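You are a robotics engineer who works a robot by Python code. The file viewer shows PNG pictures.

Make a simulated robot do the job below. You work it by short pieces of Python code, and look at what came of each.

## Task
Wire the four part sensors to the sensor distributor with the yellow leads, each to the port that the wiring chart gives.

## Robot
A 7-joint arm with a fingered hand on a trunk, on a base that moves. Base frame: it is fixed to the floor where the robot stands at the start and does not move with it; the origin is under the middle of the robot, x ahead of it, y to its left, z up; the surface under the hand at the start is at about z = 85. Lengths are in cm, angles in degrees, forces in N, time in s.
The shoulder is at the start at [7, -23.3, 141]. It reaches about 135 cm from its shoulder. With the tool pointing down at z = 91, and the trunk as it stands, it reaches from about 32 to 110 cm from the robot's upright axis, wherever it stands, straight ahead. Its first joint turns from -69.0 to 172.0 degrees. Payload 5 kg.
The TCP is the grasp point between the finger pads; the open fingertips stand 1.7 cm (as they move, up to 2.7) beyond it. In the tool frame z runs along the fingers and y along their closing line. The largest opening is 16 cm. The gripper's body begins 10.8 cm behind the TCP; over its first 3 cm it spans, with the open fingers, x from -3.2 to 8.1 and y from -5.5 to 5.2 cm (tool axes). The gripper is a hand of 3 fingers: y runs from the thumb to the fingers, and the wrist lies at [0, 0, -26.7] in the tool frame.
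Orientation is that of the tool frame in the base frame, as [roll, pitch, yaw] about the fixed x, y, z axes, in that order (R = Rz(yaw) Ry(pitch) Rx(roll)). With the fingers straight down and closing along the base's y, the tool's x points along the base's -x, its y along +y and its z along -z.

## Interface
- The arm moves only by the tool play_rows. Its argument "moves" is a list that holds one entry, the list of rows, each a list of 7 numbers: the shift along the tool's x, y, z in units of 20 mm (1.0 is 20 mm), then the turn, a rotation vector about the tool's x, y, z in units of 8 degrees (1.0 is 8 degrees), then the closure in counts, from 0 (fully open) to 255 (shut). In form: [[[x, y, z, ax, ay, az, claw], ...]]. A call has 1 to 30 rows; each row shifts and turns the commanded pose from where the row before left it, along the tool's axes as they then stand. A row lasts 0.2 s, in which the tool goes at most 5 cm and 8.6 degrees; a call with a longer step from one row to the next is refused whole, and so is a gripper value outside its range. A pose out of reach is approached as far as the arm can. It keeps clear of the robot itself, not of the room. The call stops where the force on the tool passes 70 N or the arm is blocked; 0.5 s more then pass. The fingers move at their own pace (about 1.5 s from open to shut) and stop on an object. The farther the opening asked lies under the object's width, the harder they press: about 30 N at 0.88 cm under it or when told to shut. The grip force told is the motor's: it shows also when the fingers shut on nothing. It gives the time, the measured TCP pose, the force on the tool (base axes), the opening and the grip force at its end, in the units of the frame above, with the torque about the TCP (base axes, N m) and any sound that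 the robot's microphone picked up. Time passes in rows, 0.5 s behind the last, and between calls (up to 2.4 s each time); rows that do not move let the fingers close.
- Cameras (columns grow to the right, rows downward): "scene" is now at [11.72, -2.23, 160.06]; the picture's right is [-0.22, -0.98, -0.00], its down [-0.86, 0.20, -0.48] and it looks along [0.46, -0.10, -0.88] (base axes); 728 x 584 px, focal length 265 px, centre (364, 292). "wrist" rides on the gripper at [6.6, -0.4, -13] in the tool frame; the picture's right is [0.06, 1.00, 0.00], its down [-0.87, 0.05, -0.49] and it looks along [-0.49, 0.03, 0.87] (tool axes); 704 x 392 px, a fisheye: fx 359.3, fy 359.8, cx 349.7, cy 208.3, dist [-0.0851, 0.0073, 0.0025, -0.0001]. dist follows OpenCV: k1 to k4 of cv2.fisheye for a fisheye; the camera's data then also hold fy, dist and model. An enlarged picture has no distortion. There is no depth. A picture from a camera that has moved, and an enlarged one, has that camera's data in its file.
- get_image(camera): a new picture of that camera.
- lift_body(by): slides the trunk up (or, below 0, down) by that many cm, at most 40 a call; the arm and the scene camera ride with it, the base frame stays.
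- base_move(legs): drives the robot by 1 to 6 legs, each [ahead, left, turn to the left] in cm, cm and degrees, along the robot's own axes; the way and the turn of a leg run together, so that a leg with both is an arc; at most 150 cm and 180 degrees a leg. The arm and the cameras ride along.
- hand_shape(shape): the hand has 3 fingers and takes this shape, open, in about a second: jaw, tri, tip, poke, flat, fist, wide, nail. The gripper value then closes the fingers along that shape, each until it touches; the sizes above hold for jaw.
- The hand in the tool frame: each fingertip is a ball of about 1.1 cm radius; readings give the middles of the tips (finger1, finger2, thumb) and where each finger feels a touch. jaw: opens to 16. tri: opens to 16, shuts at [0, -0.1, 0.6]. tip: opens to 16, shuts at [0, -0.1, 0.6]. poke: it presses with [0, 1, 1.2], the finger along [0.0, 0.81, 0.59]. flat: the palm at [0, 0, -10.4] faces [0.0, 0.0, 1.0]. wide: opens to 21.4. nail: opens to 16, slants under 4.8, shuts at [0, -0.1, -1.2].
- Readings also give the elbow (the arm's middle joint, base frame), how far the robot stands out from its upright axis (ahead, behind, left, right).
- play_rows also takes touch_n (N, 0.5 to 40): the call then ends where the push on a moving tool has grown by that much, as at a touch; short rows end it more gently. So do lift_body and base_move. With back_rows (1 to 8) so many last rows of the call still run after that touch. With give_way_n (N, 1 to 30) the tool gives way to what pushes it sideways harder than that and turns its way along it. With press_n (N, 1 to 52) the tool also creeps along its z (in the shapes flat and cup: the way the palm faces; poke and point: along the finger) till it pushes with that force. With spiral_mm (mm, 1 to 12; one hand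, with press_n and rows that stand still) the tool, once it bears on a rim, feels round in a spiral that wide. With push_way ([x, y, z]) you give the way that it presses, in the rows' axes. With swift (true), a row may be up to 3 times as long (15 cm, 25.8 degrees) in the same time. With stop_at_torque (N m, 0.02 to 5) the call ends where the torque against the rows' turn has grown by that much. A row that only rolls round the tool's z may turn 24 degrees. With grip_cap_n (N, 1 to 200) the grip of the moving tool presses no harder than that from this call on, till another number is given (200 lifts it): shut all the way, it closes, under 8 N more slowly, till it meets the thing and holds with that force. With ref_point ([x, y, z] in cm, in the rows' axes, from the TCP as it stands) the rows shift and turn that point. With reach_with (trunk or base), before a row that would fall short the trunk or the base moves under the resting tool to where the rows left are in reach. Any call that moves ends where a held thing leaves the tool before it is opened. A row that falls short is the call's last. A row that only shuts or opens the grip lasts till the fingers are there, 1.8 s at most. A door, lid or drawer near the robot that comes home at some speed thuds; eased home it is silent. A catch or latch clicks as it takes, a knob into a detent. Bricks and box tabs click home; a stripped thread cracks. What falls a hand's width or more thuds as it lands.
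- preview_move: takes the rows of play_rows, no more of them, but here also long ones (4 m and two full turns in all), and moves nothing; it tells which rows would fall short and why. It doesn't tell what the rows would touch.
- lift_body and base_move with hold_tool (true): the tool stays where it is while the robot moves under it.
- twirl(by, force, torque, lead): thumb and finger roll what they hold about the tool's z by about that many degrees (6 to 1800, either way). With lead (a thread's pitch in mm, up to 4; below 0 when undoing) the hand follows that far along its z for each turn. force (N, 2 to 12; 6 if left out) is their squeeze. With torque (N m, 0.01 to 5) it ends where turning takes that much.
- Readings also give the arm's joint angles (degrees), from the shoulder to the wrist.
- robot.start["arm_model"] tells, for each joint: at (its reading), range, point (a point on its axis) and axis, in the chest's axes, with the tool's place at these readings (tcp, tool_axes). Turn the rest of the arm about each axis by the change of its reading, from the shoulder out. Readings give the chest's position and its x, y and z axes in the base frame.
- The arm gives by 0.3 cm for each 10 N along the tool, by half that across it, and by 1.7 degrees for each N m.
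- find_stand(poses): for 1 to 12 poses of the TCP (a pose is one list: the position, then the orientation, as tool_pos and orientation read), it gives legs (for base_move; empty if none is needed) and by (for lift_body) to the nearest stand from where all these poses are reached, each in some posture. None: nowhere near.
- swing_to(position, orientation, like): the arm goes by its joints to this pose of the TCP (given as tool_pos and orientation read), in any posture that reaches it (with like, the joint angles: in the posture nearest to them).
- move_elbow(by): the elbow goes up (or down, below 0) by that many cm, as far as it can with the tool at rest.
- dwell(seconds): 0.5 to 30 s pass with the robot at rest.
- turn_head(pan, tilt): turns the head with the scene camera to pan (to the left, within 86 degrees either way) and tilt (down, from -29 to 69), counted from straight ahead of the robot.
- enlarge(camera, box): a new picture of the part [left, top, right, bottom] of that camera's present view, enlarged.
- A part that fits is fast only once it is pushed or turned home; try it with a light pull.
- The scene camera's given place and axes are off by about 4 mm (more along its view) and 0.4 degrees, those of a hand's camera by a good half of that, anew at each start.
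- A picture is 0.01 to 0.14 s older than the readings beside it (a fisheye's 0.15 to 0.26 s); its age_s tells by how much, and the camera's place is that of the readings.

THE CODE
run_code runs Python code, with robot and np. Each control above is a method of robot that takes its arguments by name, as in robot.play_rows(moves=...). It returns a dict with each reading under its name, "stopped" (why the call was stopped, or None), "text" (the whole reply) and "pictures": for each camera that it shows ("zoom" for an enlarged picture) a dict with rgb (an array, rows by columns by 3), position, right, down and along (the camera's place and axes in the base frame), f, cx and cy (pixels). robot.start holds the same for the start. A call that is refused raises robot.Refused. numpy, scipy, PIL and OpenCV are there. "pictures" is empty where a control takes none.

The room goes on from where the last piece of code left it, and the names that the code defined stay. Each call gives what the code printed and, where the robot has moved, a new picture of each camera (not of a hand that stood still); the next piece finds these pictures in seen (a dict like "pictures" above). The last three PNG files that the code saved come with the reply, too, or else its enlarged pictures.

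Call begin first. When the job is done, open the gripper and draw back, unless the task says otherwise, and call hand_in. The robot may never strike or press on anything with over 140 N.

Request:
begin()

```text
The code runs in /workdir/runs/start0.
t: 0.0
tool_pos: [45.95, -52.05, 122.46]
orientation: [179.9, 0.0, -180.0]
wrist_force: [0.4, 1.0, -0.3]
moment: [0.0, -0.06, -0.03]
opening: 15.98
gripper_force: 0.0
shape: jaw
fingertips: [[1.47, 9.08, 0.73], [-1.54, 9.01, 0.71], [0.01, -9.17, 0.52]]
joint angles: [-0.6, 142.5, -15.1, 134.6, -41.0, 26.4, 49.6]
elbow: [11.17, -58.15, 185.1]
trunk travel left (down, up): [-80.0, 14.0]
robot x, y, heading: [-0.1, 0.21, 0.1]
stands out: [52.3, 28.0, 28.0, 68.7]
chest position: [0.36, -0.78, 140.92]
chest axes: [[1.0, 0.0, -0.002], [0.0, 1.0, 0.005], [0.002, -0.005, 1.0]]
head pan, tilt: [-12.7, 61.4]
at 0 s; pictures: scene, wrist
```

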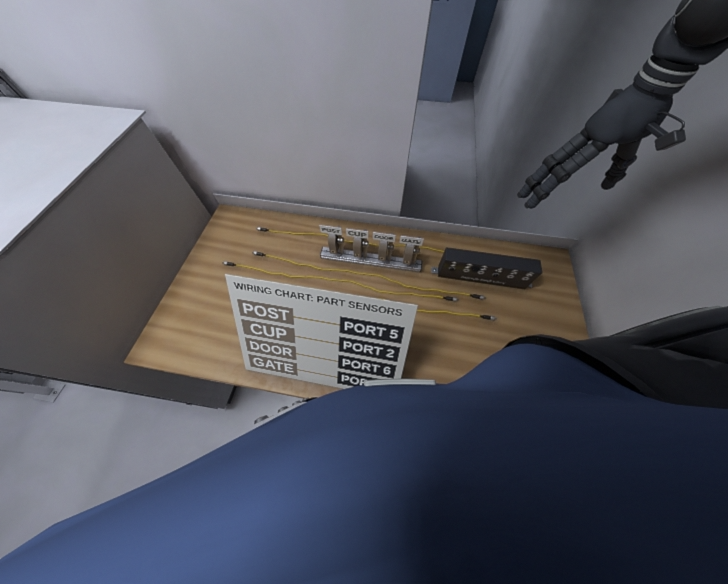

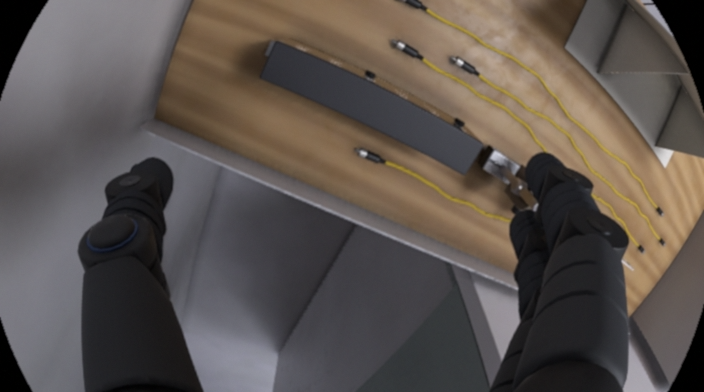

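```python
print({k:v for k,v in robot.start.items() if k not in('pictures','text')})
for k,p in robot.start['pictures'].items(): print(k,{a:b for a,b in p.items() if a!='rgb'})
r1=robot.enlarge(camera='scene',box=[310,205,440,295])
r2=robot.enlarge(camera='scene',box=[425,230,555,330])
r3=robot.enlarge(camera='scene',box=[205,205,445,400])
print(r1['text'])
```

```text
{'stopped': None, 't': 0.0, 'tool_pos': [45.95, -52.05, 122.46], 'orientation': [179.9, 0.0, -180.0], 'wrist_force': [0.4, 1.0, -0.3], 'moment': [0.0, -0.06, -0.03], 'opening': 15.98, 'gripper_force': 0.0, 'shape': 'jaw', 'fingertips': [[1.47, 9.08, 0.73], [-1.54, 9.01, 0.71], [0.01, -9.17, 0.52]], 'joint angles': [-0.6, 142.5, -15.1, 134.6, -41.0, 26.4, 49.6], 'elbow': [11.17, -58.15, 185.1], 'trunk travel left (down, up)': [-80.0, 14.0], 'robot x, y, heading': [-0.1, 0.21, 0.1], 'stands out': [52.3, 28.0, 28.0, 68.7], 'chest position': [0.36, -0.78, 140.92], 'chest axes': [[1.0, 0.0, -0.002], [0.0, 1.0, 0.005], [0.002, -0.005, 1.0]], 'head pan, tilt': [-12.7, 61.4], 'arm_model': {'at': [-0.58, 142.53, -15.1, 134.56, -40.99, 26.37, 49.62], 'range': [[-66.0, 170.0], [-23.0, 147.0], [-147.0, 147.0], [2.0, 144.0], [-84.0, 84.0], [-115.0, 115.0], [-172.0, 172.0]], 'point': [[6.72, -13.83, 0.14], [6.72, -22.62, 0.18], [6.83, -32.81, 13.6], [10.71, -57.35, 44.29], [42.23, -47.81, 17.29], [45.44, -50.6, 8.89], [45.46, -50.65, 3.39]], 'axis': [[0.0, -1.0, 0.005], [-1.0, 0.0, 0.0081], [0.0064, -0.6045, 0.7966], [0.2653, 0.7691, 0.5815], [0.681, -0.5764, 0.4517], [0.6479, 0.7617, -0.0049], [0.0032, -0.0092, -1.0]], 'slides': [False, False, False, False, False, False, False], 'tcp': [45.53, -50.84, -17.78], 'tool_axes': [[-1.0, 0.0, -0.0032], [0.0, 1.0, -0.0092], [0.0032, -0.0092, -1.0]]}}
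scene {'position': array([ 11.72,  -2.23, 160.06]), 'right': array([-0.2197, -0.9756, -0.0044]), 'down': array([-0.8578,  0.1953, -0.4754]), 'along': array([ 0.4646, -0.1007, -0.8798]), 'f': 264.8, 'cx': 364.0, 'cy': 292.0, 'age_s': 0.02}
wrist {'position': array([ 39.56, -52.53, 135.4 ]), 'right': array([-6.32e-02,  9.98e-01,  2.00e-04]), 'down': array([0.8693, 0.055 , 0.4913]), 'along': array([ 0.4903,  0.0312, -0.8711]), 'f': 359.3, 'cx': 349.7, 'cy': 208.3, 'fy': 359.8, 'dist': array([-0.0851,  0.0073,  0.0025, -0.0001]), 'model': 'fisheye', 'age_s': 0.242}
5.60 times; it has an f, cx and cy of its own
at 0 s; pictures: 002_zoom.png, 003_zoom.png, 004_zoom.png
```

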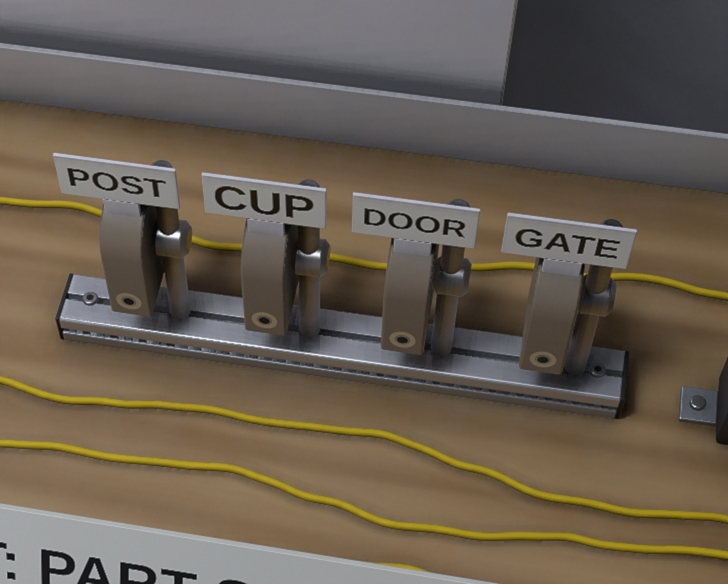

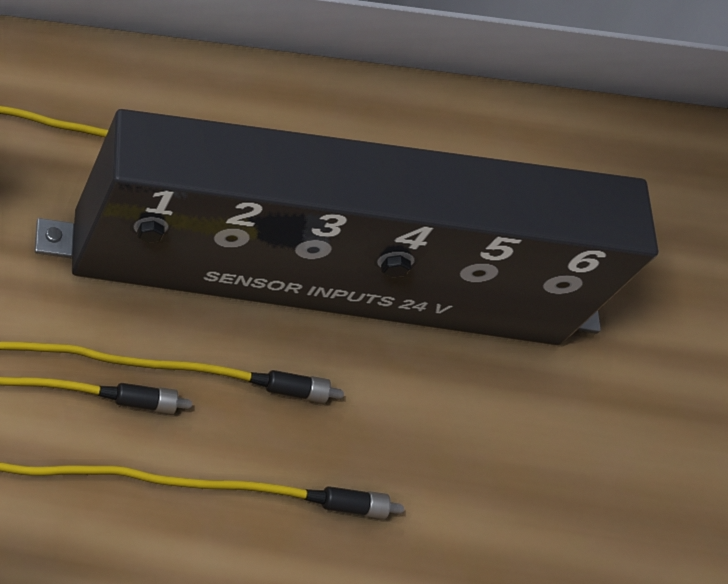

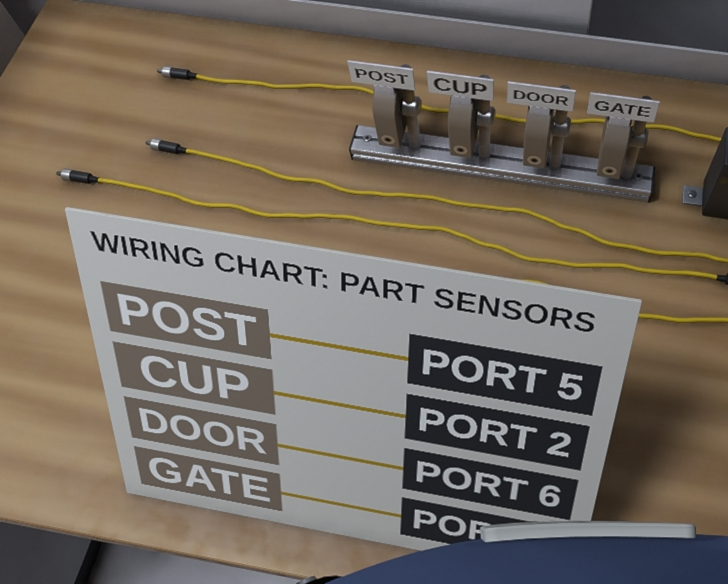

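```python
import cv2
from PIL import Image
from scipy.spatial.transform import Rotation as Rot
np.set_printoptions(precision=2,suppress=True,linewidth=160)
def ray(p,u,v):
    if p.get('model')=='fisheye':
        K=np.array([[p['f'],0,p['cx']],[0,p['fy'],p['cy']],[0,0,1.]])
        xy=cv2.fisheye.undistortPoints(np.array([[[u,v]]],float),K,np.array(p['dist'],float))[0,0]
    else: xy=[(u-p['cx'])/p['f'],(v-p['cy'])/p['f']]
    d=np.array(p['right'])*xy[0]+np.array(p['down'])*xy[1]+np.array(p['along'])
    return np.array(p['position'],float),d/np.linalg.norm(d)
def onz(p,u,v,z=85):
    o,d=ray(p,u,v); return o+d*(z-o[2])/d[2]
def proj(p,X):
    X=np.array(X,float)-p['position']; c=np.array([X@p['right'],X@p['down'],X@p['along']])
    if p.get('model')=='fisheye':
        K=np.array([[p['f'],0,p['cx']],[0,p['fy'],p['cy']],[0,0,1.]])
        return cv2.fisheye.projectPoints(c.reshape(1,1,3),np.zeros(3),np.zeros(3),K,np.array(p['dist'],float))[0][0,0]
    return np.array([p['cx']+p['f']*c[0]/c[2],p['cy']+p['f']*c[1]/c[2]])
def tri(obs):
    A=np.zeros((3,3));b=np.zeros(3);rs=[]
    for p,u,v in obs:
        o,d=ray(p,u,v);M=np.eye(3)-np.outer(d,d);A+=M;b+=M@o;rs.append((o,M))
    X=np.linalg.solve(A,b)
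    return X,np.array([np.linalg.norm(M@(X-o)) for o,M in rs])
S0=robot.start['pictures']['scene'];W0=robot.start['pictures']['wrist']
Z1,Z2,Z3=[r['pictures']['zoom'] for r in (r1,r2,r3)]
for n,uv in dict(tabFL=(125,362),tabBL=(217,207),tabBR=(572,250),tabR=(588,335)).items(): print(n,onz(S0,*uv))
for n,uv in dict(railFL=(60,338),railFR=(620,417),railBR=(628,360)).items(): print(n,onz(Z1,*uv))
for n,uv in dict(boxFL=(74,273),boxFR=(562,344),pA=(295,385),pB=(145,399),pC=(355,502)).items(): print(n,onz(Z2,*uv))
for n,uv in dict(p1=(178,72),p2=(166,146),p3=(77,176),chartBL=(128,492)).items(): print(n,onz(Z3,*uv))
for n,uv in dict(pA=(405,48),pB=(463,66),pD=(370,156),pC=(414,3),e1=(660,211),e2=(661,241),e3=(641,249)).items(): print(n,onz(W0,*uv))
print(tri([(Z2,120,110),(W0,465,176)]),tri([(Z2,646,180),(W0,262,77)]),tri([(Z2,657,253),(W0,275,41)]),tri([(Z2,115,178),(W0,484,143)]))
print(tri([(Z2,295,385),(W0,405,48)]),tri([(Z2,145,399),(W0,463,66)]))
```

```text
tabFL [44.41 60.09 85.  ]
tabBL [100.99  36.94  85.  ]
tabBR [ 51.49 -85.67  85.  ]
tabR [ 22.62 -72.1   85.  ]
railFL [67.66  0.87 85.  ]
railFR [ 54.45 -31.01  85.  ]
railBR [ 58.28 -32.8   85.  ]
boxFL [ 51.55 -36.13  85.  ]
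boxFR [ 40.76 -61.85  85.  ]
pA [ 41.69 -45.76  85.  ]
pB [ 42.74 -37.12  85.  ]
pC [ 34.28 -45.93  85.  ]
p1 [85.54 19.87 85.  ]
p2 [74.39 21.72 85.  ]
p3 [72.35 31.82 85.  ]
chartBL [34.76 26.58 85.  ]
pA [ 41.88 -44.65  85.  ]
pB [ 43.31 -35.84  85.  ]
pD [ 58.74 -48.25  85.  ]
pC [ 34.88 -43.91  85.  ]
e1 [63.82 26.4  85.  ]
e2 [72.75 34.26 85.  ]
e3 [75.17 24.76 85.  ]
(array([ 55.6 , -37.2 ,  95.98]), array([0.57, 0.57])) (array([ 45.08, -62.3 ,  95.76]), array([0.53, 0.53])) (array([ 40.97, -60.99,  95.18]), array([0.41, 0.41])) (array([ 51.26, -35.37,  95.82]), array([0.34, 0.34]))
(array([ 41.54, -44.97,  86.15]), array([0.32, 0.32])) (array([ 42.77, -36.44,  86.13]), array([0.5, 0.5]))
at 0 s; pictures: none, as the robot has not moved
```

```python
TH=np.radians(-22.4)
U=np.array([np.cos(TH),np.sin(TH),0]);V=np.array([-np.sin(TH),np.cos(TH),0]);Zh=np.array([0,0,1.])
def T(X): X=np.array(X,float);return np.array([X@U,X@V,X[2]])
def B(t): return U*t[0]+V*t[1]+Zh*t[2]
def onplane(p,u,v,n,c):
    o,d=ray(p,u,v);return o+d*(c-o@n)/(d@n)
bl=T(onz(Z3,128,492));print(bl)
tl=T(onplane(Z3,66,208,V,bl[1]));print(tl)
print(T(onz(Z3,640,300,tl[2])))
for uv in [(150,227),(231,238),(312,250),(395,262),(479,273),(562,285)]: print(T(onplane(Z2,*uv,U,61.0)))
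print(T(onz(W0,565,48)),T(onz(W0,665,166)))
a=robot.enlarge(camera='scene',box=[315,220,385,275])
b=robot.enlarge(camera='scene',box=[435,275,505,330])
c=robot.enlarge(camera='wrist',box=[340,0,540,200])
```

```text
[22.01 37.82 85.  ]
[ 37.11  37.82 110.87]
[ 36.64  -4.19 110.87]
[ 61.   -16.44  91.24]
[ 61.   -20.84  91.25]
[ 61.   -25.23  91.17]
[ 61.   -29.69  91.11]
[ 61.   -34.11  91.16]
[ 61.  -38.5  91.1]
[40.25 -2.81 85.  ] [40.15 39.48 85.  ]
at 0 s; pictures: 005_zoom.png, 006_zoom.png, 007_zoom.png
```

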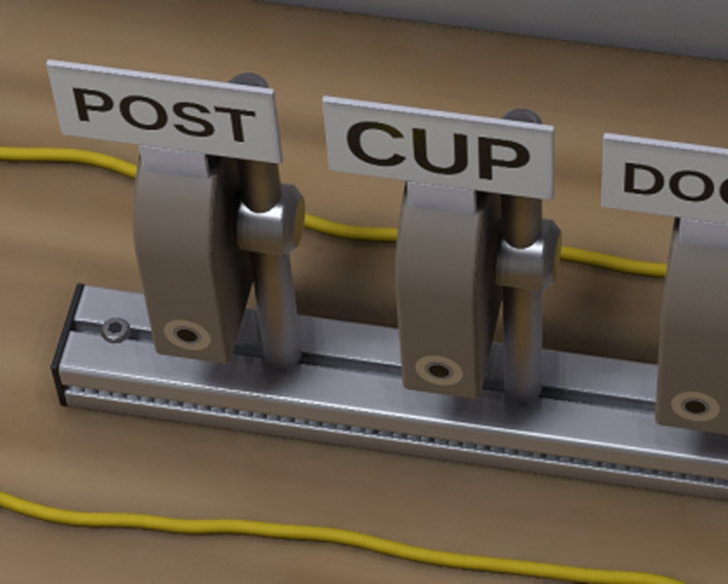

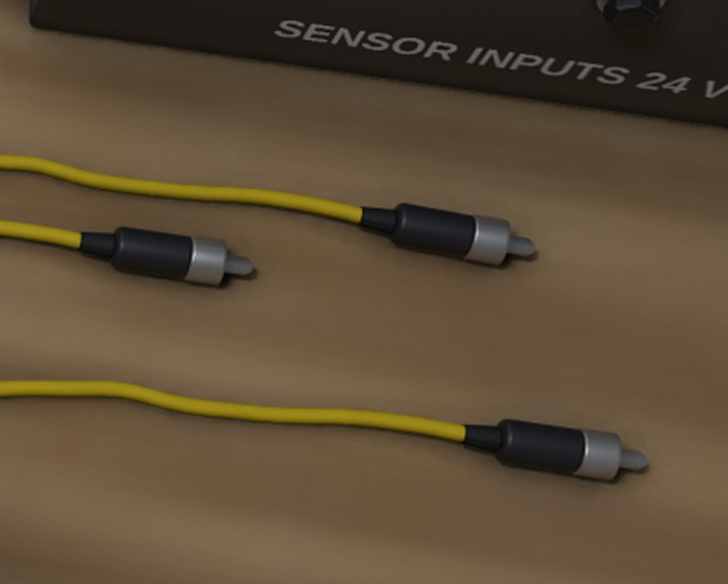

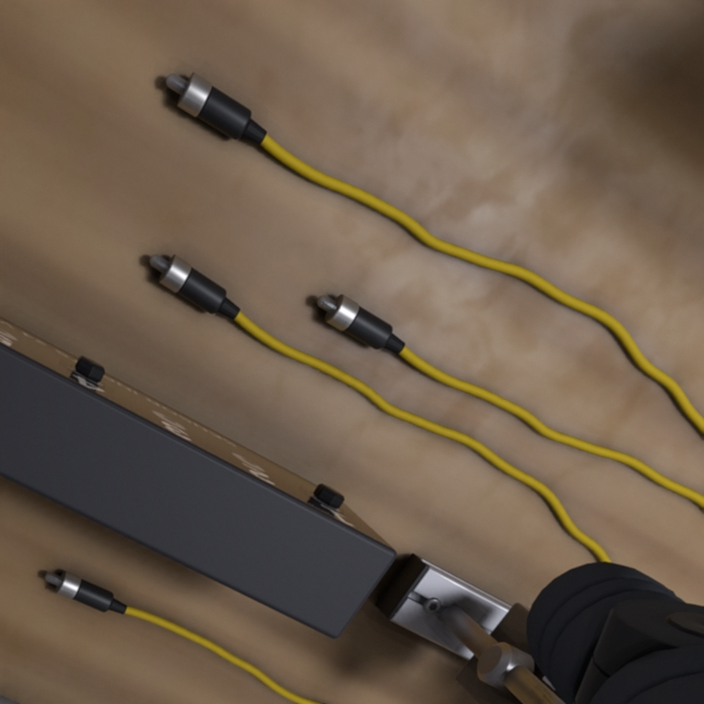

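```python
def show(r,keys=('t','tool_pos','orientation','wrist_force','moment','opening','gripper_force','joint angles','elbow','stopped')):
    print(' | '.join(f"{k}:{r.get(k)}" for k in keys if k in r))
r=robot.lift_body(by=-10);print(r['text'])
a=robot.enlarge(camera='scene',box=[190,220,450,420])
```

```text
t: 1.8
tool_pos: [45.89, -52.05, 112.43]
orientation: [179.8, -0.1, -180.0]
wrist_force: [-0.1, 0.1, -0.5]
moment: [0.02, -0.01, -0.01]
opening: 15.98
gripper_force: 0.1
shape: jaw
fingertips: [[1.47, 9.08, 0.73], [-1.54, 9.01, 0.71], [0.01, -9.17, 0.52]]
joint angles: [-0.6, 142.6, -15.2, 134.5, -40.9, 26.5, 49.5]
elbow: [11.14, -58.13, 174.91]
trunk travel left (down, up): [-70.0, 24.0]
robot x, y, heading: [-0.1, 0.21, 0.1]
stands out: [52.3, 28.0, 28.0, 68.5]
chest position: [0.29, -0.72, 130.94]
chest axes: [[1.0, 0.0, -0.0017], [0.0, 1.0, 0.0047], [0.0017, -0.0047, 1.0]]
head pan, tilt: [-12.7, 61.4]
at 2 s; pictures: scene, wrist, 009_zoom.png
```

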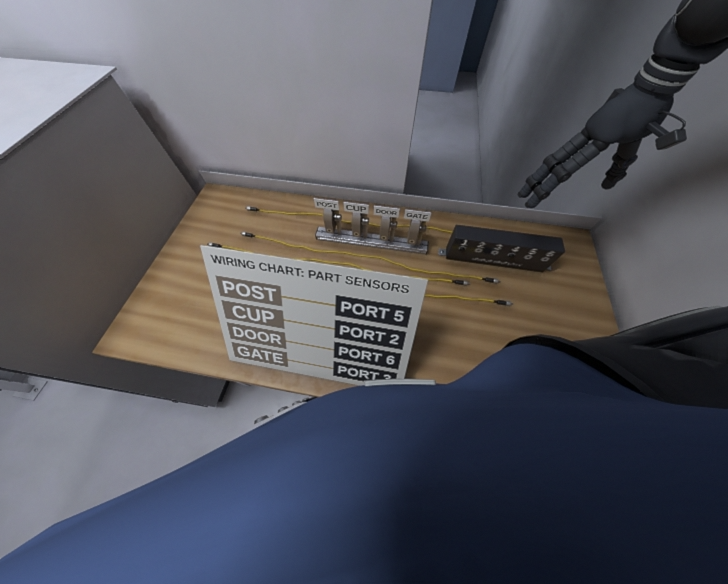

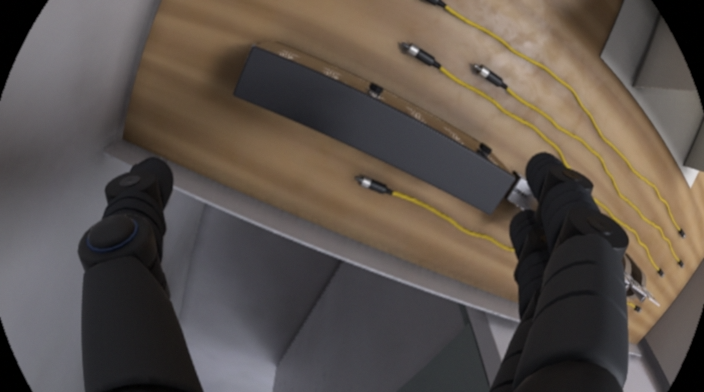

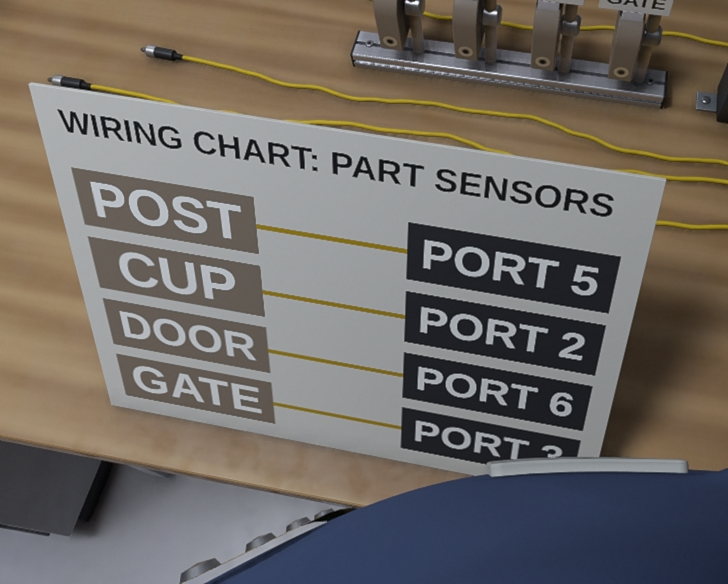

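```python
S1=seen['scene'];W1=seen['wrist']
R0=np.diag([-1.,1,-1])
RT=Rot.from_euler('z',TH).as_matrix()
st={'r':r,'g':0}
def ori(yaw=0,tilt=0,roll=0):
    # yaw about z (table frame), tilt: fingers lean toward tool -x (forward), roll: about forward axis
    return RT@Rot.from_euler('z',yaw,degrees=True).as_matrix()@Rot.from_euler('x',roll,degrees=True).as_matrix()@Rot.from_euler('y',-tilt,degrees=True).as_matrix()@R0
def pose(r=None):
    r=r or st['r'];return np.array(r['tool_pos'],float),Rot.from_euler('xyz',r['orientation'],degrees=True).as_matrix()
def mkrows(p,R,way,g,step=4.0,astep=7.5):
    rows=[]
    for p1,R1 in way:
        rv=Rot.from_matrix(R.T@R1).as_rotvec()
        n=max(1,int(np.ceil(np.linalg.norm(p1-p)/step)),int(np.ceil(np.degrees(np.linalg.norm(rv))/astep)))
        d=(p1-p)/n
        for i in range(n):
            rows.append([*map(float,R.T@d/2),*map(float,np.degrees(rv/n)/8),g])
            R=R@Rot.from_rotvec(rv/n).as_matrix()
        p=p1
    return rows
def play(rows,**k):
    r=robot.play_rows(moves=[rows],**k);st['r']=r;st['g']=rows[-1][6];return r
def rep(r=None):
    r=r or st['r'];p,R=pose(r)
    e=Rot.from_matrix(RT.T@R@R0.T).as_euler('ZXY',degrees=True)
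    print('t',r['t'],'T',T(p),'yaw,roll,tilt',np.array([e[0],e[1],-e[2]]),'F',T(r['wrist_force']),'M',T(r['moment']),'open',r['opening'],'gf',r['gripper_force'],'q',r['joint angles'],'STOP' if r['stopped'] else '',r['stopped'] or '')
def go(t=None,R=None,g=None,step=4.0,astep=7.5,quiet=False,via=(),**k):
    p,Rc=pose()
    way=[(B(a),b) for a,b in via]+[(p if t is None else B(t),Rc if R is None else R)]
    rows=mkrows(p,Rc,way,st['g'] if g is None else g,step,astep)
    for i in range(0,len(rows),30):
        r=play(rows[i:i+30],**k)
        if r['stopped']: break
    if not quiet: rep()
    return r
def call(name,**k):
    r=getattr(robot,name)(**k)
    if 'tool_pos' in r: st['r']=r
    return r
r=call('lift_body',by=12);rep()
r=go([48,-28,108],ori(0,10));print(r['text'])
```

```text
t 3.8 T [ 62.47 -30.71 124.22] yaw,roll,tilt [22.4  0.2 -0.1] F [ 0.3 -0.2  0.5] M [ 0.04 -0.03  0.  ] open 15.98 gf 0.1 q [-0.5, 142.5, -15.2, 134.5, -41.0, 26.4, 49.5]  
t 5.4 T [ 61.88 -30.59 123.94] yaw,roll,tilt [21.7 -0.2 -0. ] F [-0.26 -0.43 -0.3 ] M [-0.    0.03 -0.04] open 15.99 gf 0.0 q [-1.2, 144.6, -16.7, 135.5, -38.1, 25.6, 50.9] STOP stopped in row 2: the arm was blocked (forearm on something outside); the commanded pose is now the measured one
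t: 5.4
tool_pos: [45.55, -51.86, 123.94]
orientation: [-179.8, 0.0, 179.3]
wrist_force: [-0.4, -0.3, -0.3]
moment: [0.01, 0.03, -0.04]
opening: 15.99
gripper_force: 0.0
shape: jaw
fingertips: [[1.49, 8.99, 0.55], [-1.53, 9.0, 0.63], [0.01, -9.17, 0.52]]
joint angles: [-1.2, 144.6, -16.7, 135.5, -38.1, 25.6, 50.9]
elbow: [11.79, -57.04, 187.88]
joints allow a turn about the tool's z of: [120.0, -220.0]
the forearm leant on something, up to 42 N
trunk travel left (down, up): [-81.9, 12.1]
robot x, y, heading: [-0.11, 0.2, 0.1]
stands out: [51.8, 28.0, 28.0, 66.9]
chest position: [0.36, -0.58, 142.8]
chest axes: [[1.0, -0.0001, -0.0023], [0.0001, 1.0, 0.0041], [0.0023, -0.0041, 1.0]]
head pan, tilt: [-12.7, 61.4]
stops so far: 1
stopped in row 2: the arm was blocked (forearm on something outside); the commanded pose is now the measured one
at 5 s; pictures: scene, wrist
```

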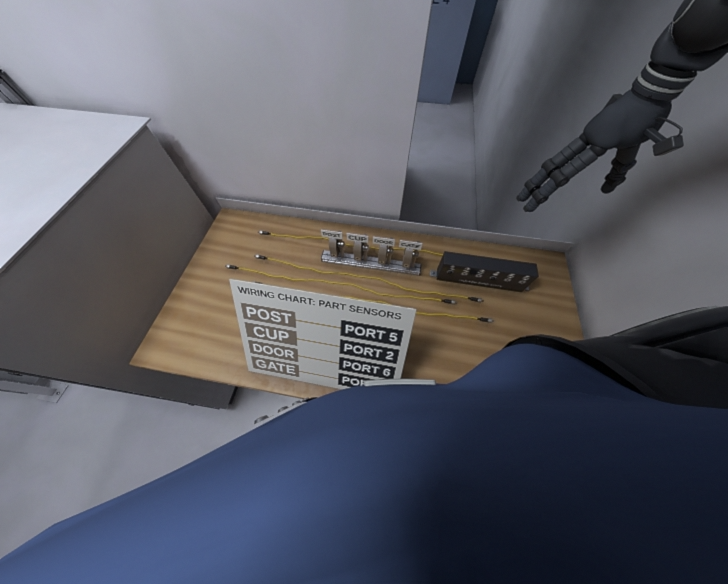

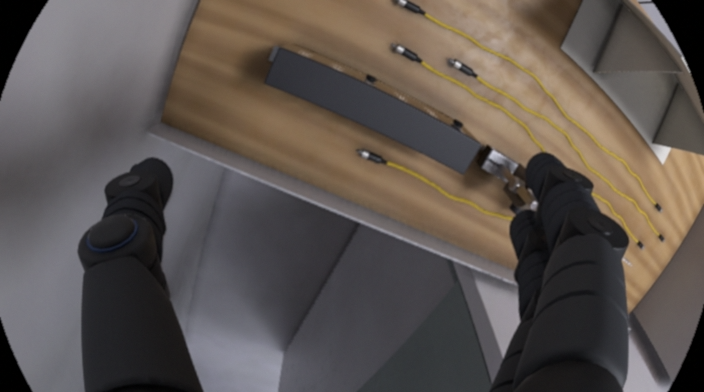

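```python
views={}
def save(name,img): Image.fromarray(img).save(name)
for nm,(pa,ti) in dict(a=(-75,-15),b=(-30,-20),c=(-80,35)).items():
    r=call('turn_head',pan=pa,tilt=ti)
    p=r['pictures'].get('scene') or robot.get_image(camera='scene')['pictures']['scene']
    views[nm]=p;save(f'v_{nm}.png',p['rgb']);print(nm,p['position'])
```

```text
a [  7.46  -8.74 173.58]
b [ 12.02  -4.71 174.29]
c [  6.87  -9.59 165.61]
at 10 s; pictures: scene, wrist, v_a.png, v_b.png, v_c.png
```

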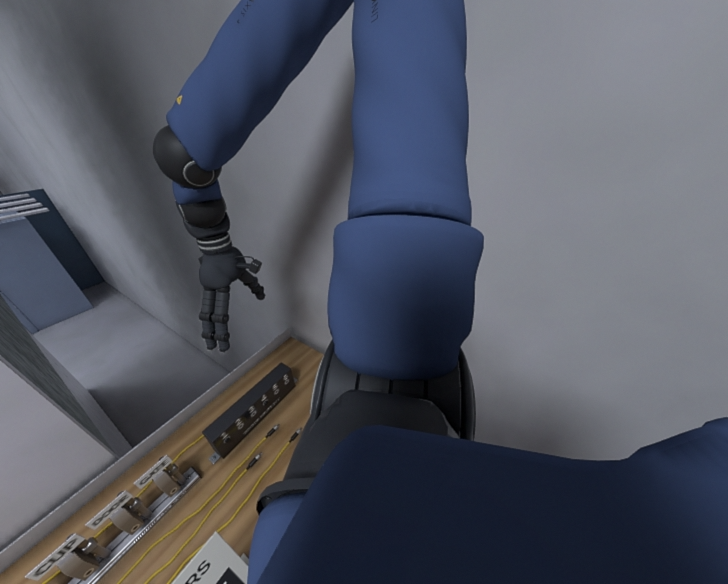

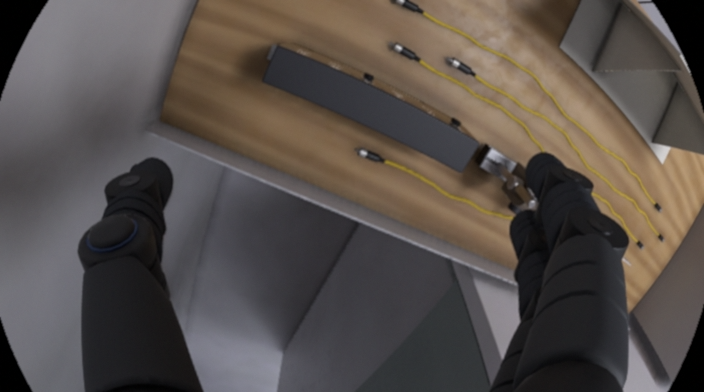

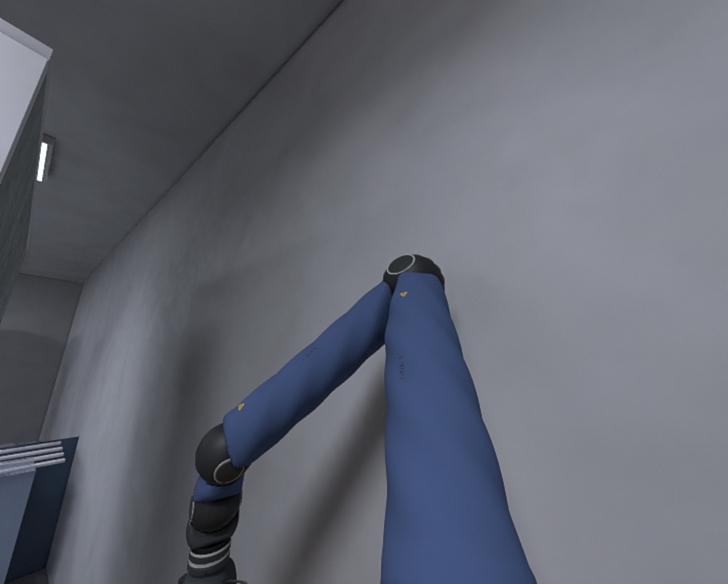

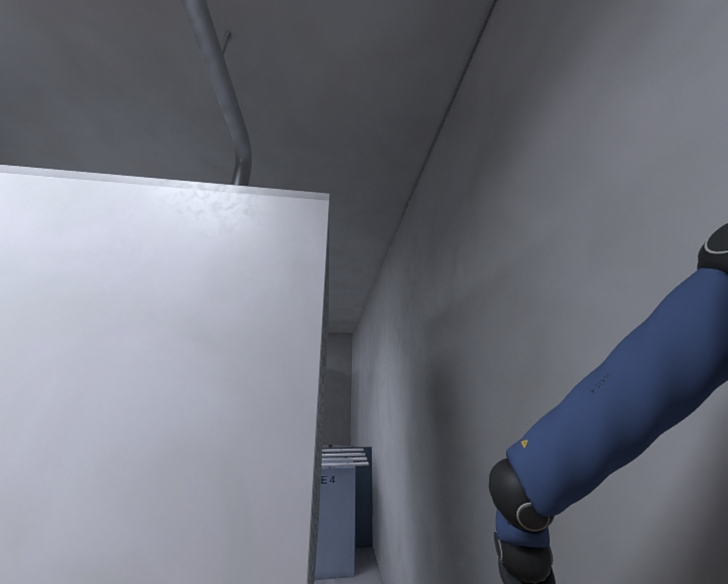

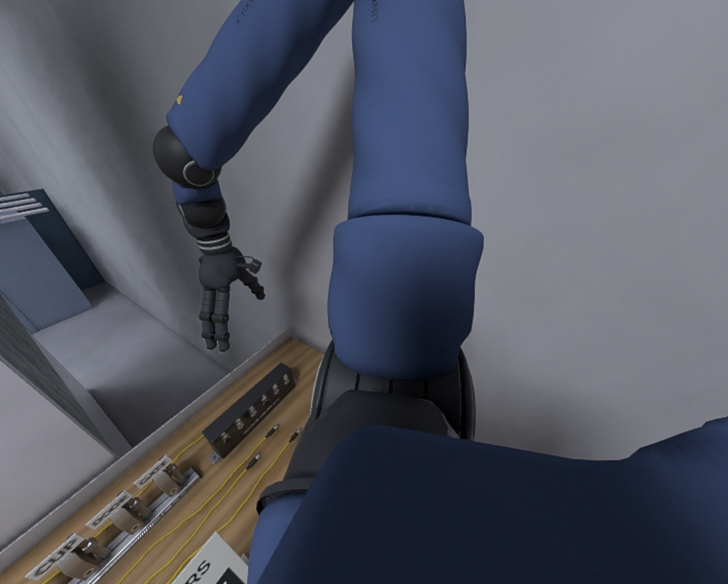

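```python
for nm,(pa,ti) in dict(d=(85,62),e=(45,60),f=(80,15)).items():
    r=call('turn_head',pan=pa,tilt=ti)
    p=r['pictures'].get('scene') or robot.get_image(camera='scene')['pictures']['scene']
    views[nm]=p;save(f'v_{nm}.png',p['rgb']);print(nm,p['position'])
p,Rc=pose()
print(robot.preview_move(moves=[mkrows(p,Rc,[(B([48,-28,108]),ori(0,10))],0)])['text'])
```

```text
d [  5.89   5.69 162.  ]
e [ 10.08   3.97 162.2 ]
f [  6.99   8.49 168.92]
would fall short: row 3, 4, 5, 6 (row 3: joint 2, 4 at its end (1 is at the shoulder); short by 2.5 cm and 3.0 degrees; the last pose is in reach with the trunk moved by -40.0 cm; with reach_with the robot looks for a place from which the rows are in reach)
fingertips at the last pose, as now bent (base frame): [[35.8, -35.2, 107.3], [38.5, -36.3, 107.8], [30.2, -52.6, 107.7]]
at 16 s; pictures: scene, wrist, v_d.png, v_e.png, v_f.png
```

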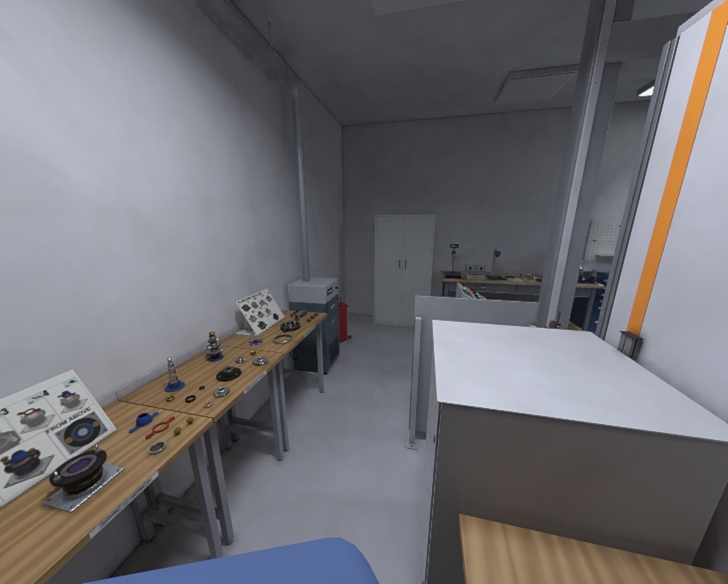

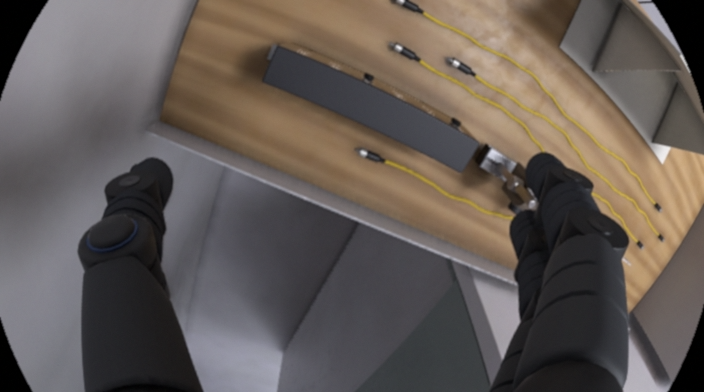

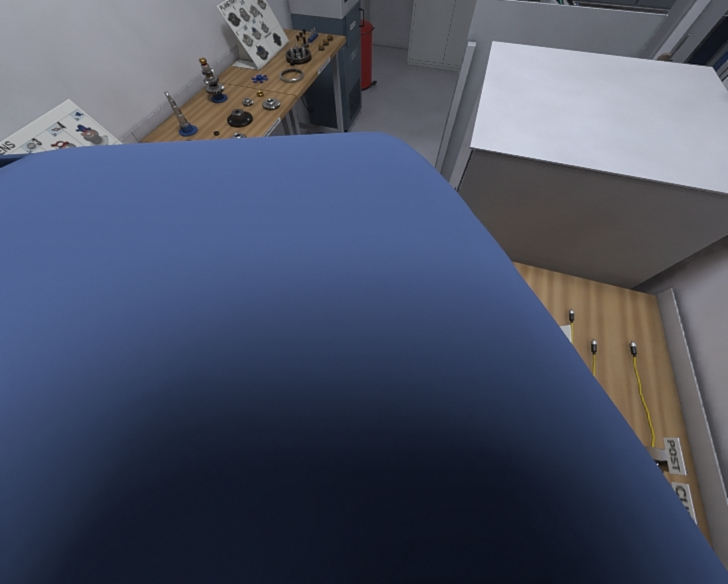

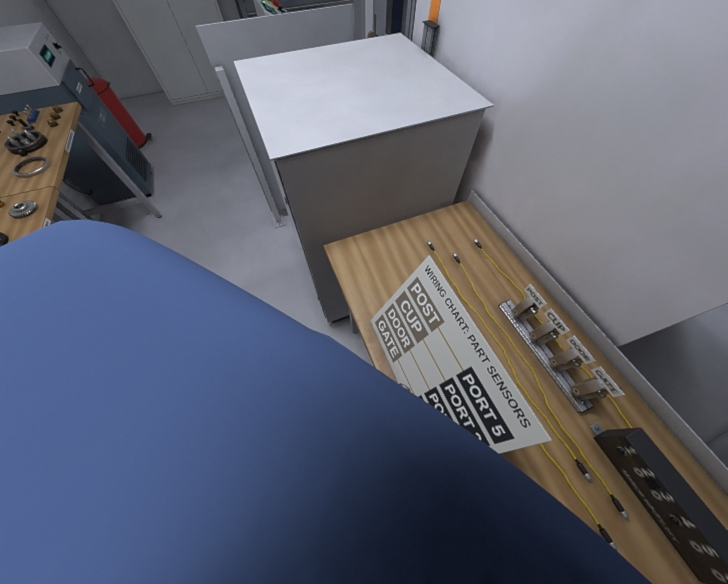

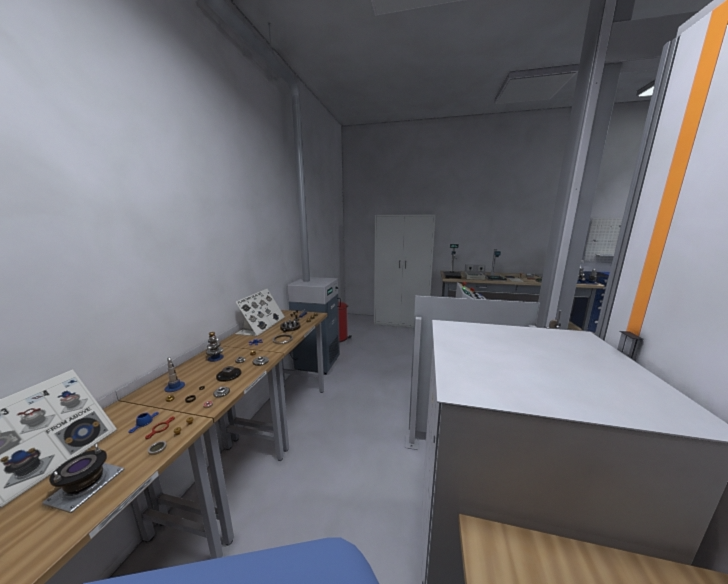

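```python
f=views['f'];e=views['e']
print('bench edge',T(onz(f,325,314)),T(onz(f,210,422)),T(onz(f,40,565)))
print('bench legs',T(onz(f,322,392,0)),T(onz(f,283,458,0)),T(onz(f,228,543,0)))
print('table FL',T(onz(f,459,515)),T(onz(e,324,245)))
print('cab',T(tri([(f,438,402),(e,272,158)])[0]),T(onz(e,330,322,0)))
print('wall floor',T(onz(S0,473,82,0)),T(onz(S0,476,200,0)), 'machine',T(onz(S0,402,210,0)))
AM=robot.start['arm_model']
PT=np.array(AM['point']);AX=np.array(AM['axis']);AX/=np.linalg.norm(AX,axis=1)[:,None];Q0=np.array(AM['at']);RNG=np.array(AM['range'])
def fk(q):
    R=np.eye(3);t=np.zeros(3);pts=[]
    for i in range(7):
        pts.append(R@PT[i]+t)
        Ri=Rot.from_rotvec(AX[i]*np.radians(q[i]-Q0[i])).as_matrix()
        t=t+R@(PT[i]-Ri@PT[i]);R=R@Ri
    return R@np.array(AM['tcp'])+t,R@np.array(AM['tool_axes']).T,np.array(pts)
r=st['r'];C=np.array(r['chest axes']).T;c=np.array(r['chest position'])
p,R,pts=fk(r['joint angles']);print(C@p+c,r['tool_pos'],C@pts[3]+c,r['elbow'])
print(r['text'])
```

```text
bench edge [-83.31 233.56  85.  ] [-83.07  90.84  85.  ] [-87.39  39.1   85.  ]
bench legs [-89.89 232.69   0.  ] [-89.57 152.21   0.  ] [-91.9   96.73   0.  ]
table FL [17.93 73.97 85.  ] [18.66 73.66 85.  ]
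cab [ 10.42  82.14 116.67] [13.53 82.1   0.  ]
wall floor [400.36 -62.87   0.  ] [199.48 -60.62   0.  ] machine [177.76  -0.26   0.  ]
[ 45.11 -51.3  124.35] [45.4, -51.92, 123.91] [ 11.45 -56.8  187.99] [11.51, -56.61, 188.07]
t: 16.3
tool_pos: [45.4, -51.92, 123.91]
orientation: [-179.9, 0.1, 179.3]
wrist_force: [-0.2, 0.6, -0.6]
moment: [-0.01, -0.03, 0.0]
opening: 15.99
gripper_force: 0.0
shape: jaw
fingertips: [[1.49, 8.99, 0.55], [-1.53, 9.0, 0.63], [0.01, -9.17, 0.52]]
joint angles: [-1.1, 144.5, -16.8, 135.5, -38.1, 25.6, 50.9]
elbow: [11.51, -56.61, 188.07]
trunk travel left (down, up): [-81.9, 12.1]
robot x, y, heading: [-0.1, 0.21, 0.1]
stands out: [51.7, 28.0, 28.0, 67.1]
chest position: [0.26, -0.68, 142.93]
chest axes: [[1.0, 0.0, -0.002], [0.0, 1.0, 0.0049], [0.002, -0.0049, 1.0]]
head pan, tilt: [79.9, 15.1]
stops so far: 1
at 16 s; pictures: none, as the robot has not moved
```

```python
call('turn_head',pan=0,tilt=50)
r=call('base_move',legs=[[4.8,32.6,0],[0,0,-22.4]]);print(r['text'])
print(T([*r['robot x, y, heading'][:2],0]),T(r['elbow']))
```

```text
t: 22.1
tool_pos: [27.37, -32.52, 123.88]
orientation: [-179.9, 0.0, 157.2]
wrist_force: [-0.2, 0.2, 0.1]
moment: [0.02, -0.01, 0.0]
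opening: 15.99
gripper_force: 0.0
shape: jaw
fingertips: [[1.49, 8.99, 0.55], [-1.53, 9.0, 0.63], [0.01, -9.17, 0.52]]
joint angles: [-1.0, 144.5, -16.8, 135.5, -38.0, 25.6, 50.9]
elbow: [-5.75, -24.33, 188.17]
trunk travel left (down, up): [-81.9, 12.1]
robot x, y, heading: [4.63, 32.5, -21.8]
stands out: [51.6, 28.0, 28.0, 67.2]
chest position: [4.77, 31.87, 142.74]
chest axes: [[0.9269, -0.3754, -0.0017], [0.3754, 0.9269, 0.0051], [-0.0003, -0.0054, 1.0]]
head pan, tilt: [0.0, 50.0]
stops so far: 1
[-8.1  31.81  0.  ] [  3.96 -24.69 188.17]
at 22 s; pictures: scene, wrist
```

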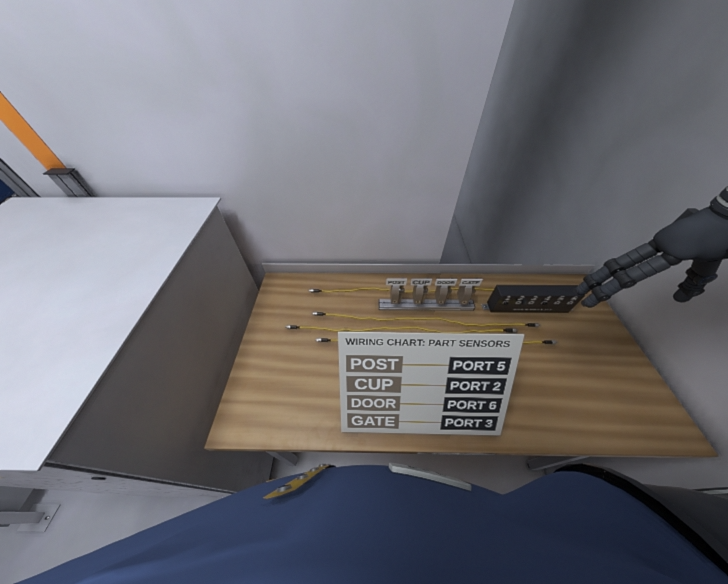

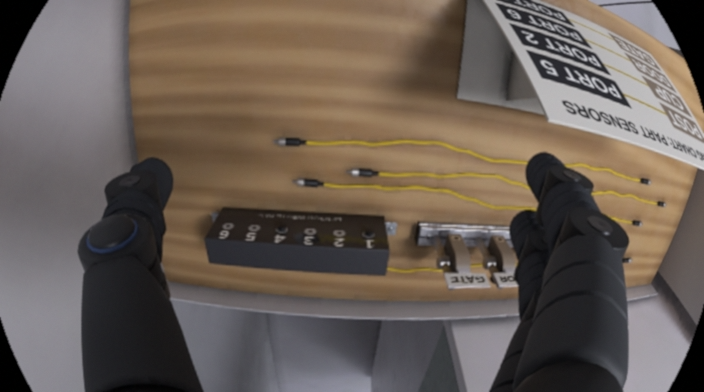

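```python
S2=seen['scene'];W2=seen['wrist']
def prev(t,R,via=()):
    p,Rc=pose();way=[(B(a),b) for a,b in via]+[(B(t),R)]
    x=robot.preview_move(moves=[mkrows(p,Rc,way,st['g'],8,15)[:30]])['text'];print(x);return x
def rep(r=None):
    r=r or st['r'];p,R=pose(r)
    e=Rot.from_matrix(RT.T@R@R0.T).as_euler('ZXY',degrees=True)
    print('t',r['t'],'T',T(p),'yaw,roll,tilt',np.array([e[0],e[1],-e[2]]),'F',T(r['wrist_force']),'M',T(r['moment']),'open',r['opening'],'gf',r['gripper_force'],'q',r['joint angles'],'elb',T(r['elbow']).round(0),'STOP' if r['stopped'] else '',r['stopped'] or '')
r=call('hand_shape',shape='nail');print(r['fingertips'],r['opening'])
x=prev([50,-28,104],ori(0,10))
if 'short' not in x or 'no row' in x:
    r=go([50,-28,104],ori(0,10),g=0);print(r['text'])
```

```text
[[1.49, 8.99, 0.55], [-1.53, 9.0, 0.63], [0.01, -9.17, 0.52]] 15.99
every row is in reach
fingertips at the last pose, as now bent (base frame): [[37.6, -36.0, 103.3], [40.3, -37.1, 103.8], [32.0, -53.4, 103.7]]
t 25.5 T [ 49.94 -27.7  104.07] yaw,roll,tilt [-0.24 -0.2  10.1 ] F [-0.42  1.56 -0.6 ] M [-0.01 -0.   -0.01] open 15.99 gf 0.1 q [-21.7, 120.1, -8.5, 120.8, -40.8, 2.1, 39.1] elb [ 13. -40. 167.]  
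t: 25.5
tool_pos: [35.62, -44.64, 104.07]
orientation: [-179.8, 10.1, 157.4]
wrist_force: [0.2, 1.6, -0.6]
moment: [-0.01, 0.0, -0.01]
opening: 15.99
gripper_force: 0.1
shape: nail
fingertips: [[1.49, 8.99, 0.55], [-1.53, 9.0, 0.63], [0.01, -9.17, 0.52]]
joint angles: [-21.7, 120.1, -8.5, 120.8, -40.8, 2.1, 39.1]
elbow: [-2.97, -41.97, 167.01]
joints allow a turn about the tool's z of: [140.0, -220.0]
trunk travel left (down, up): [-81.9, 12.1]
robot x, y, heading: [4.64, 32.5, -21.8]
stands out: [60.6, 28.0, 28.0, 83.0]
chest position: [4.94, 31.87, 142.83]
chest axes: [[0.9271, -0.3749, -0.0026], [0.3749, 0.927, 0.0058], [0.0003, -0.0064, 1.0]]
head pan, tilt: [0.0, 50.0]
stops so far: 1
at 26 s; pictures: scene, wrist
```

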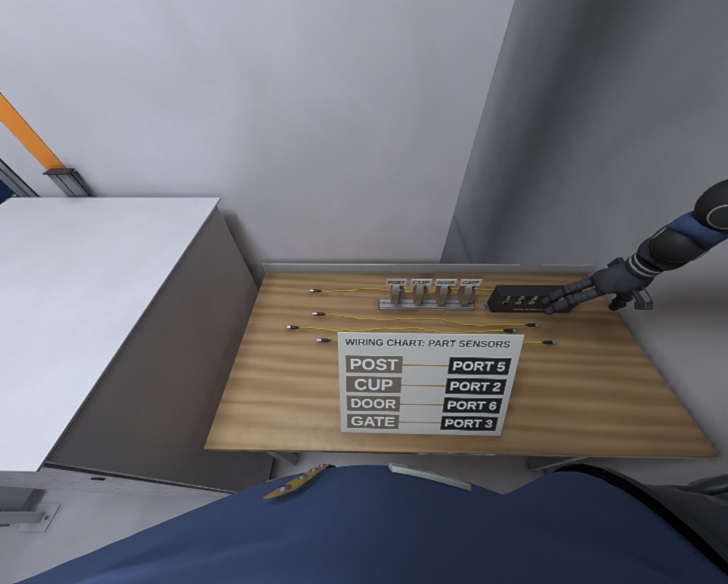

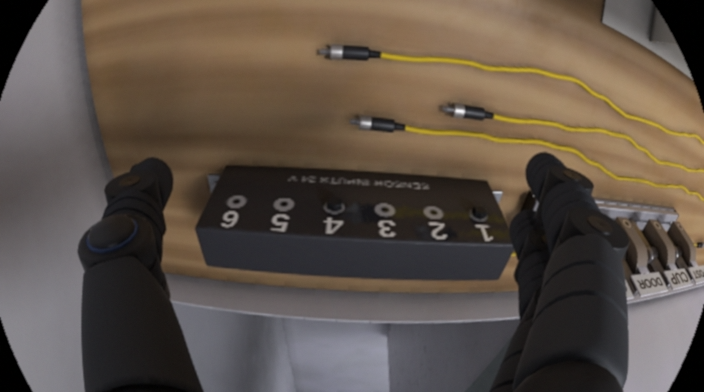

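```python
r=call('move_elbow',by=8);rep()
def zoom(cam,box,name=None):
    p=robot.enlarge(camera=cam,box=[int(b) for b in box])['pictures']['zoom']
    if name: save(name,p['rgb'])
    return p
ZA=zoom('wrist',[200,20,520,290],'za.png');print({k:v for k,v in ZA.items() if k!='rgb'},ZA['rgb'].shape)
for g in (120,160,180,200,210,220,230,240,255):
    r=play([[0,0,0,0,0,0,g]]);print(g,r['opening'],r['fingertips'],r['gripper_force'])
r=play([[0,0,0,0,0,0,215]])
zoom('scene',[520,220,700,360],'zb.png')
```

```text
t 26.8 T [ 49.96 -27.72 104.05] yaw,roll,tilt [-0.33 -0.2  10.  ] F [-0.6  0.4  0.1] M [-0.01 -0.02  0.01] open 15.99 gf 0.1 q [-26.9, 134.2, -17.4, 121.3, -22.0, 4.7, 44.1] elb [ 20. -32. 175.]  
{'position': array([ 27.7 , -41.79, 115.75]), 'right': array([ 0.33,  0.94, -0.01]), 'down': array([ 0.73, -0.24,  0.63]), 'along': array([ 0.6 , -0.22, -0.77]), 'f': 622.3, 'cx': 323.8, 'cy': 481.4, 'age_s': 0.243} (704, 704, 3)
120 8.42 [[1.52, 5.32, 0.6], [-1.47, 5.29, 0.59], [-0.05, -5.37, 0.49]] 0.0
160 6.02 [[1.49, 3.91, -0.18], [-1.5, 3.89, -0.19], [0.0, -4.02, -0.31]] 0.0
180 4.77 [[1.45, 3.44, -1.18], [-1.54, 3.39, -1.22], [0.0, -3.48, -1.3]] 0.0
200 3.42 [[1.48, 2.64, -1.15], [-1.4, 2.75, -1.14], [0.01, -2.92, -1.43]] 0.1
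210 2.8 [[1.49, 2.45, -1.25], [-1.51, 2.42, -1.21], [-0.03, -2.47, -1.38]] 0.1
220 2.14 [[1.43, 2.1, -1.16], [-1.5, 2.1, -1.2], [0.0, -2.18, -1.4]] 0.0
230 1.56 [[1.57, 1.84, -1.2], [-1.48, 1.79, -1.13], [0.0, -1.9, -1.27]] 0.0
240 0.89 [[1.56, 1.54, -1.17], [-1.5, 1.47, -1.2], [-0.03, -1.61, -1.31]] 0.1
255 0.0 [[1.48, 0.69, -1.34], [-1.48, 0.62, -1.35], [0.05, -0.64, -1.55]] 29.9
at 40 s; pictures: scene, wrist, za.png, zb.png
```

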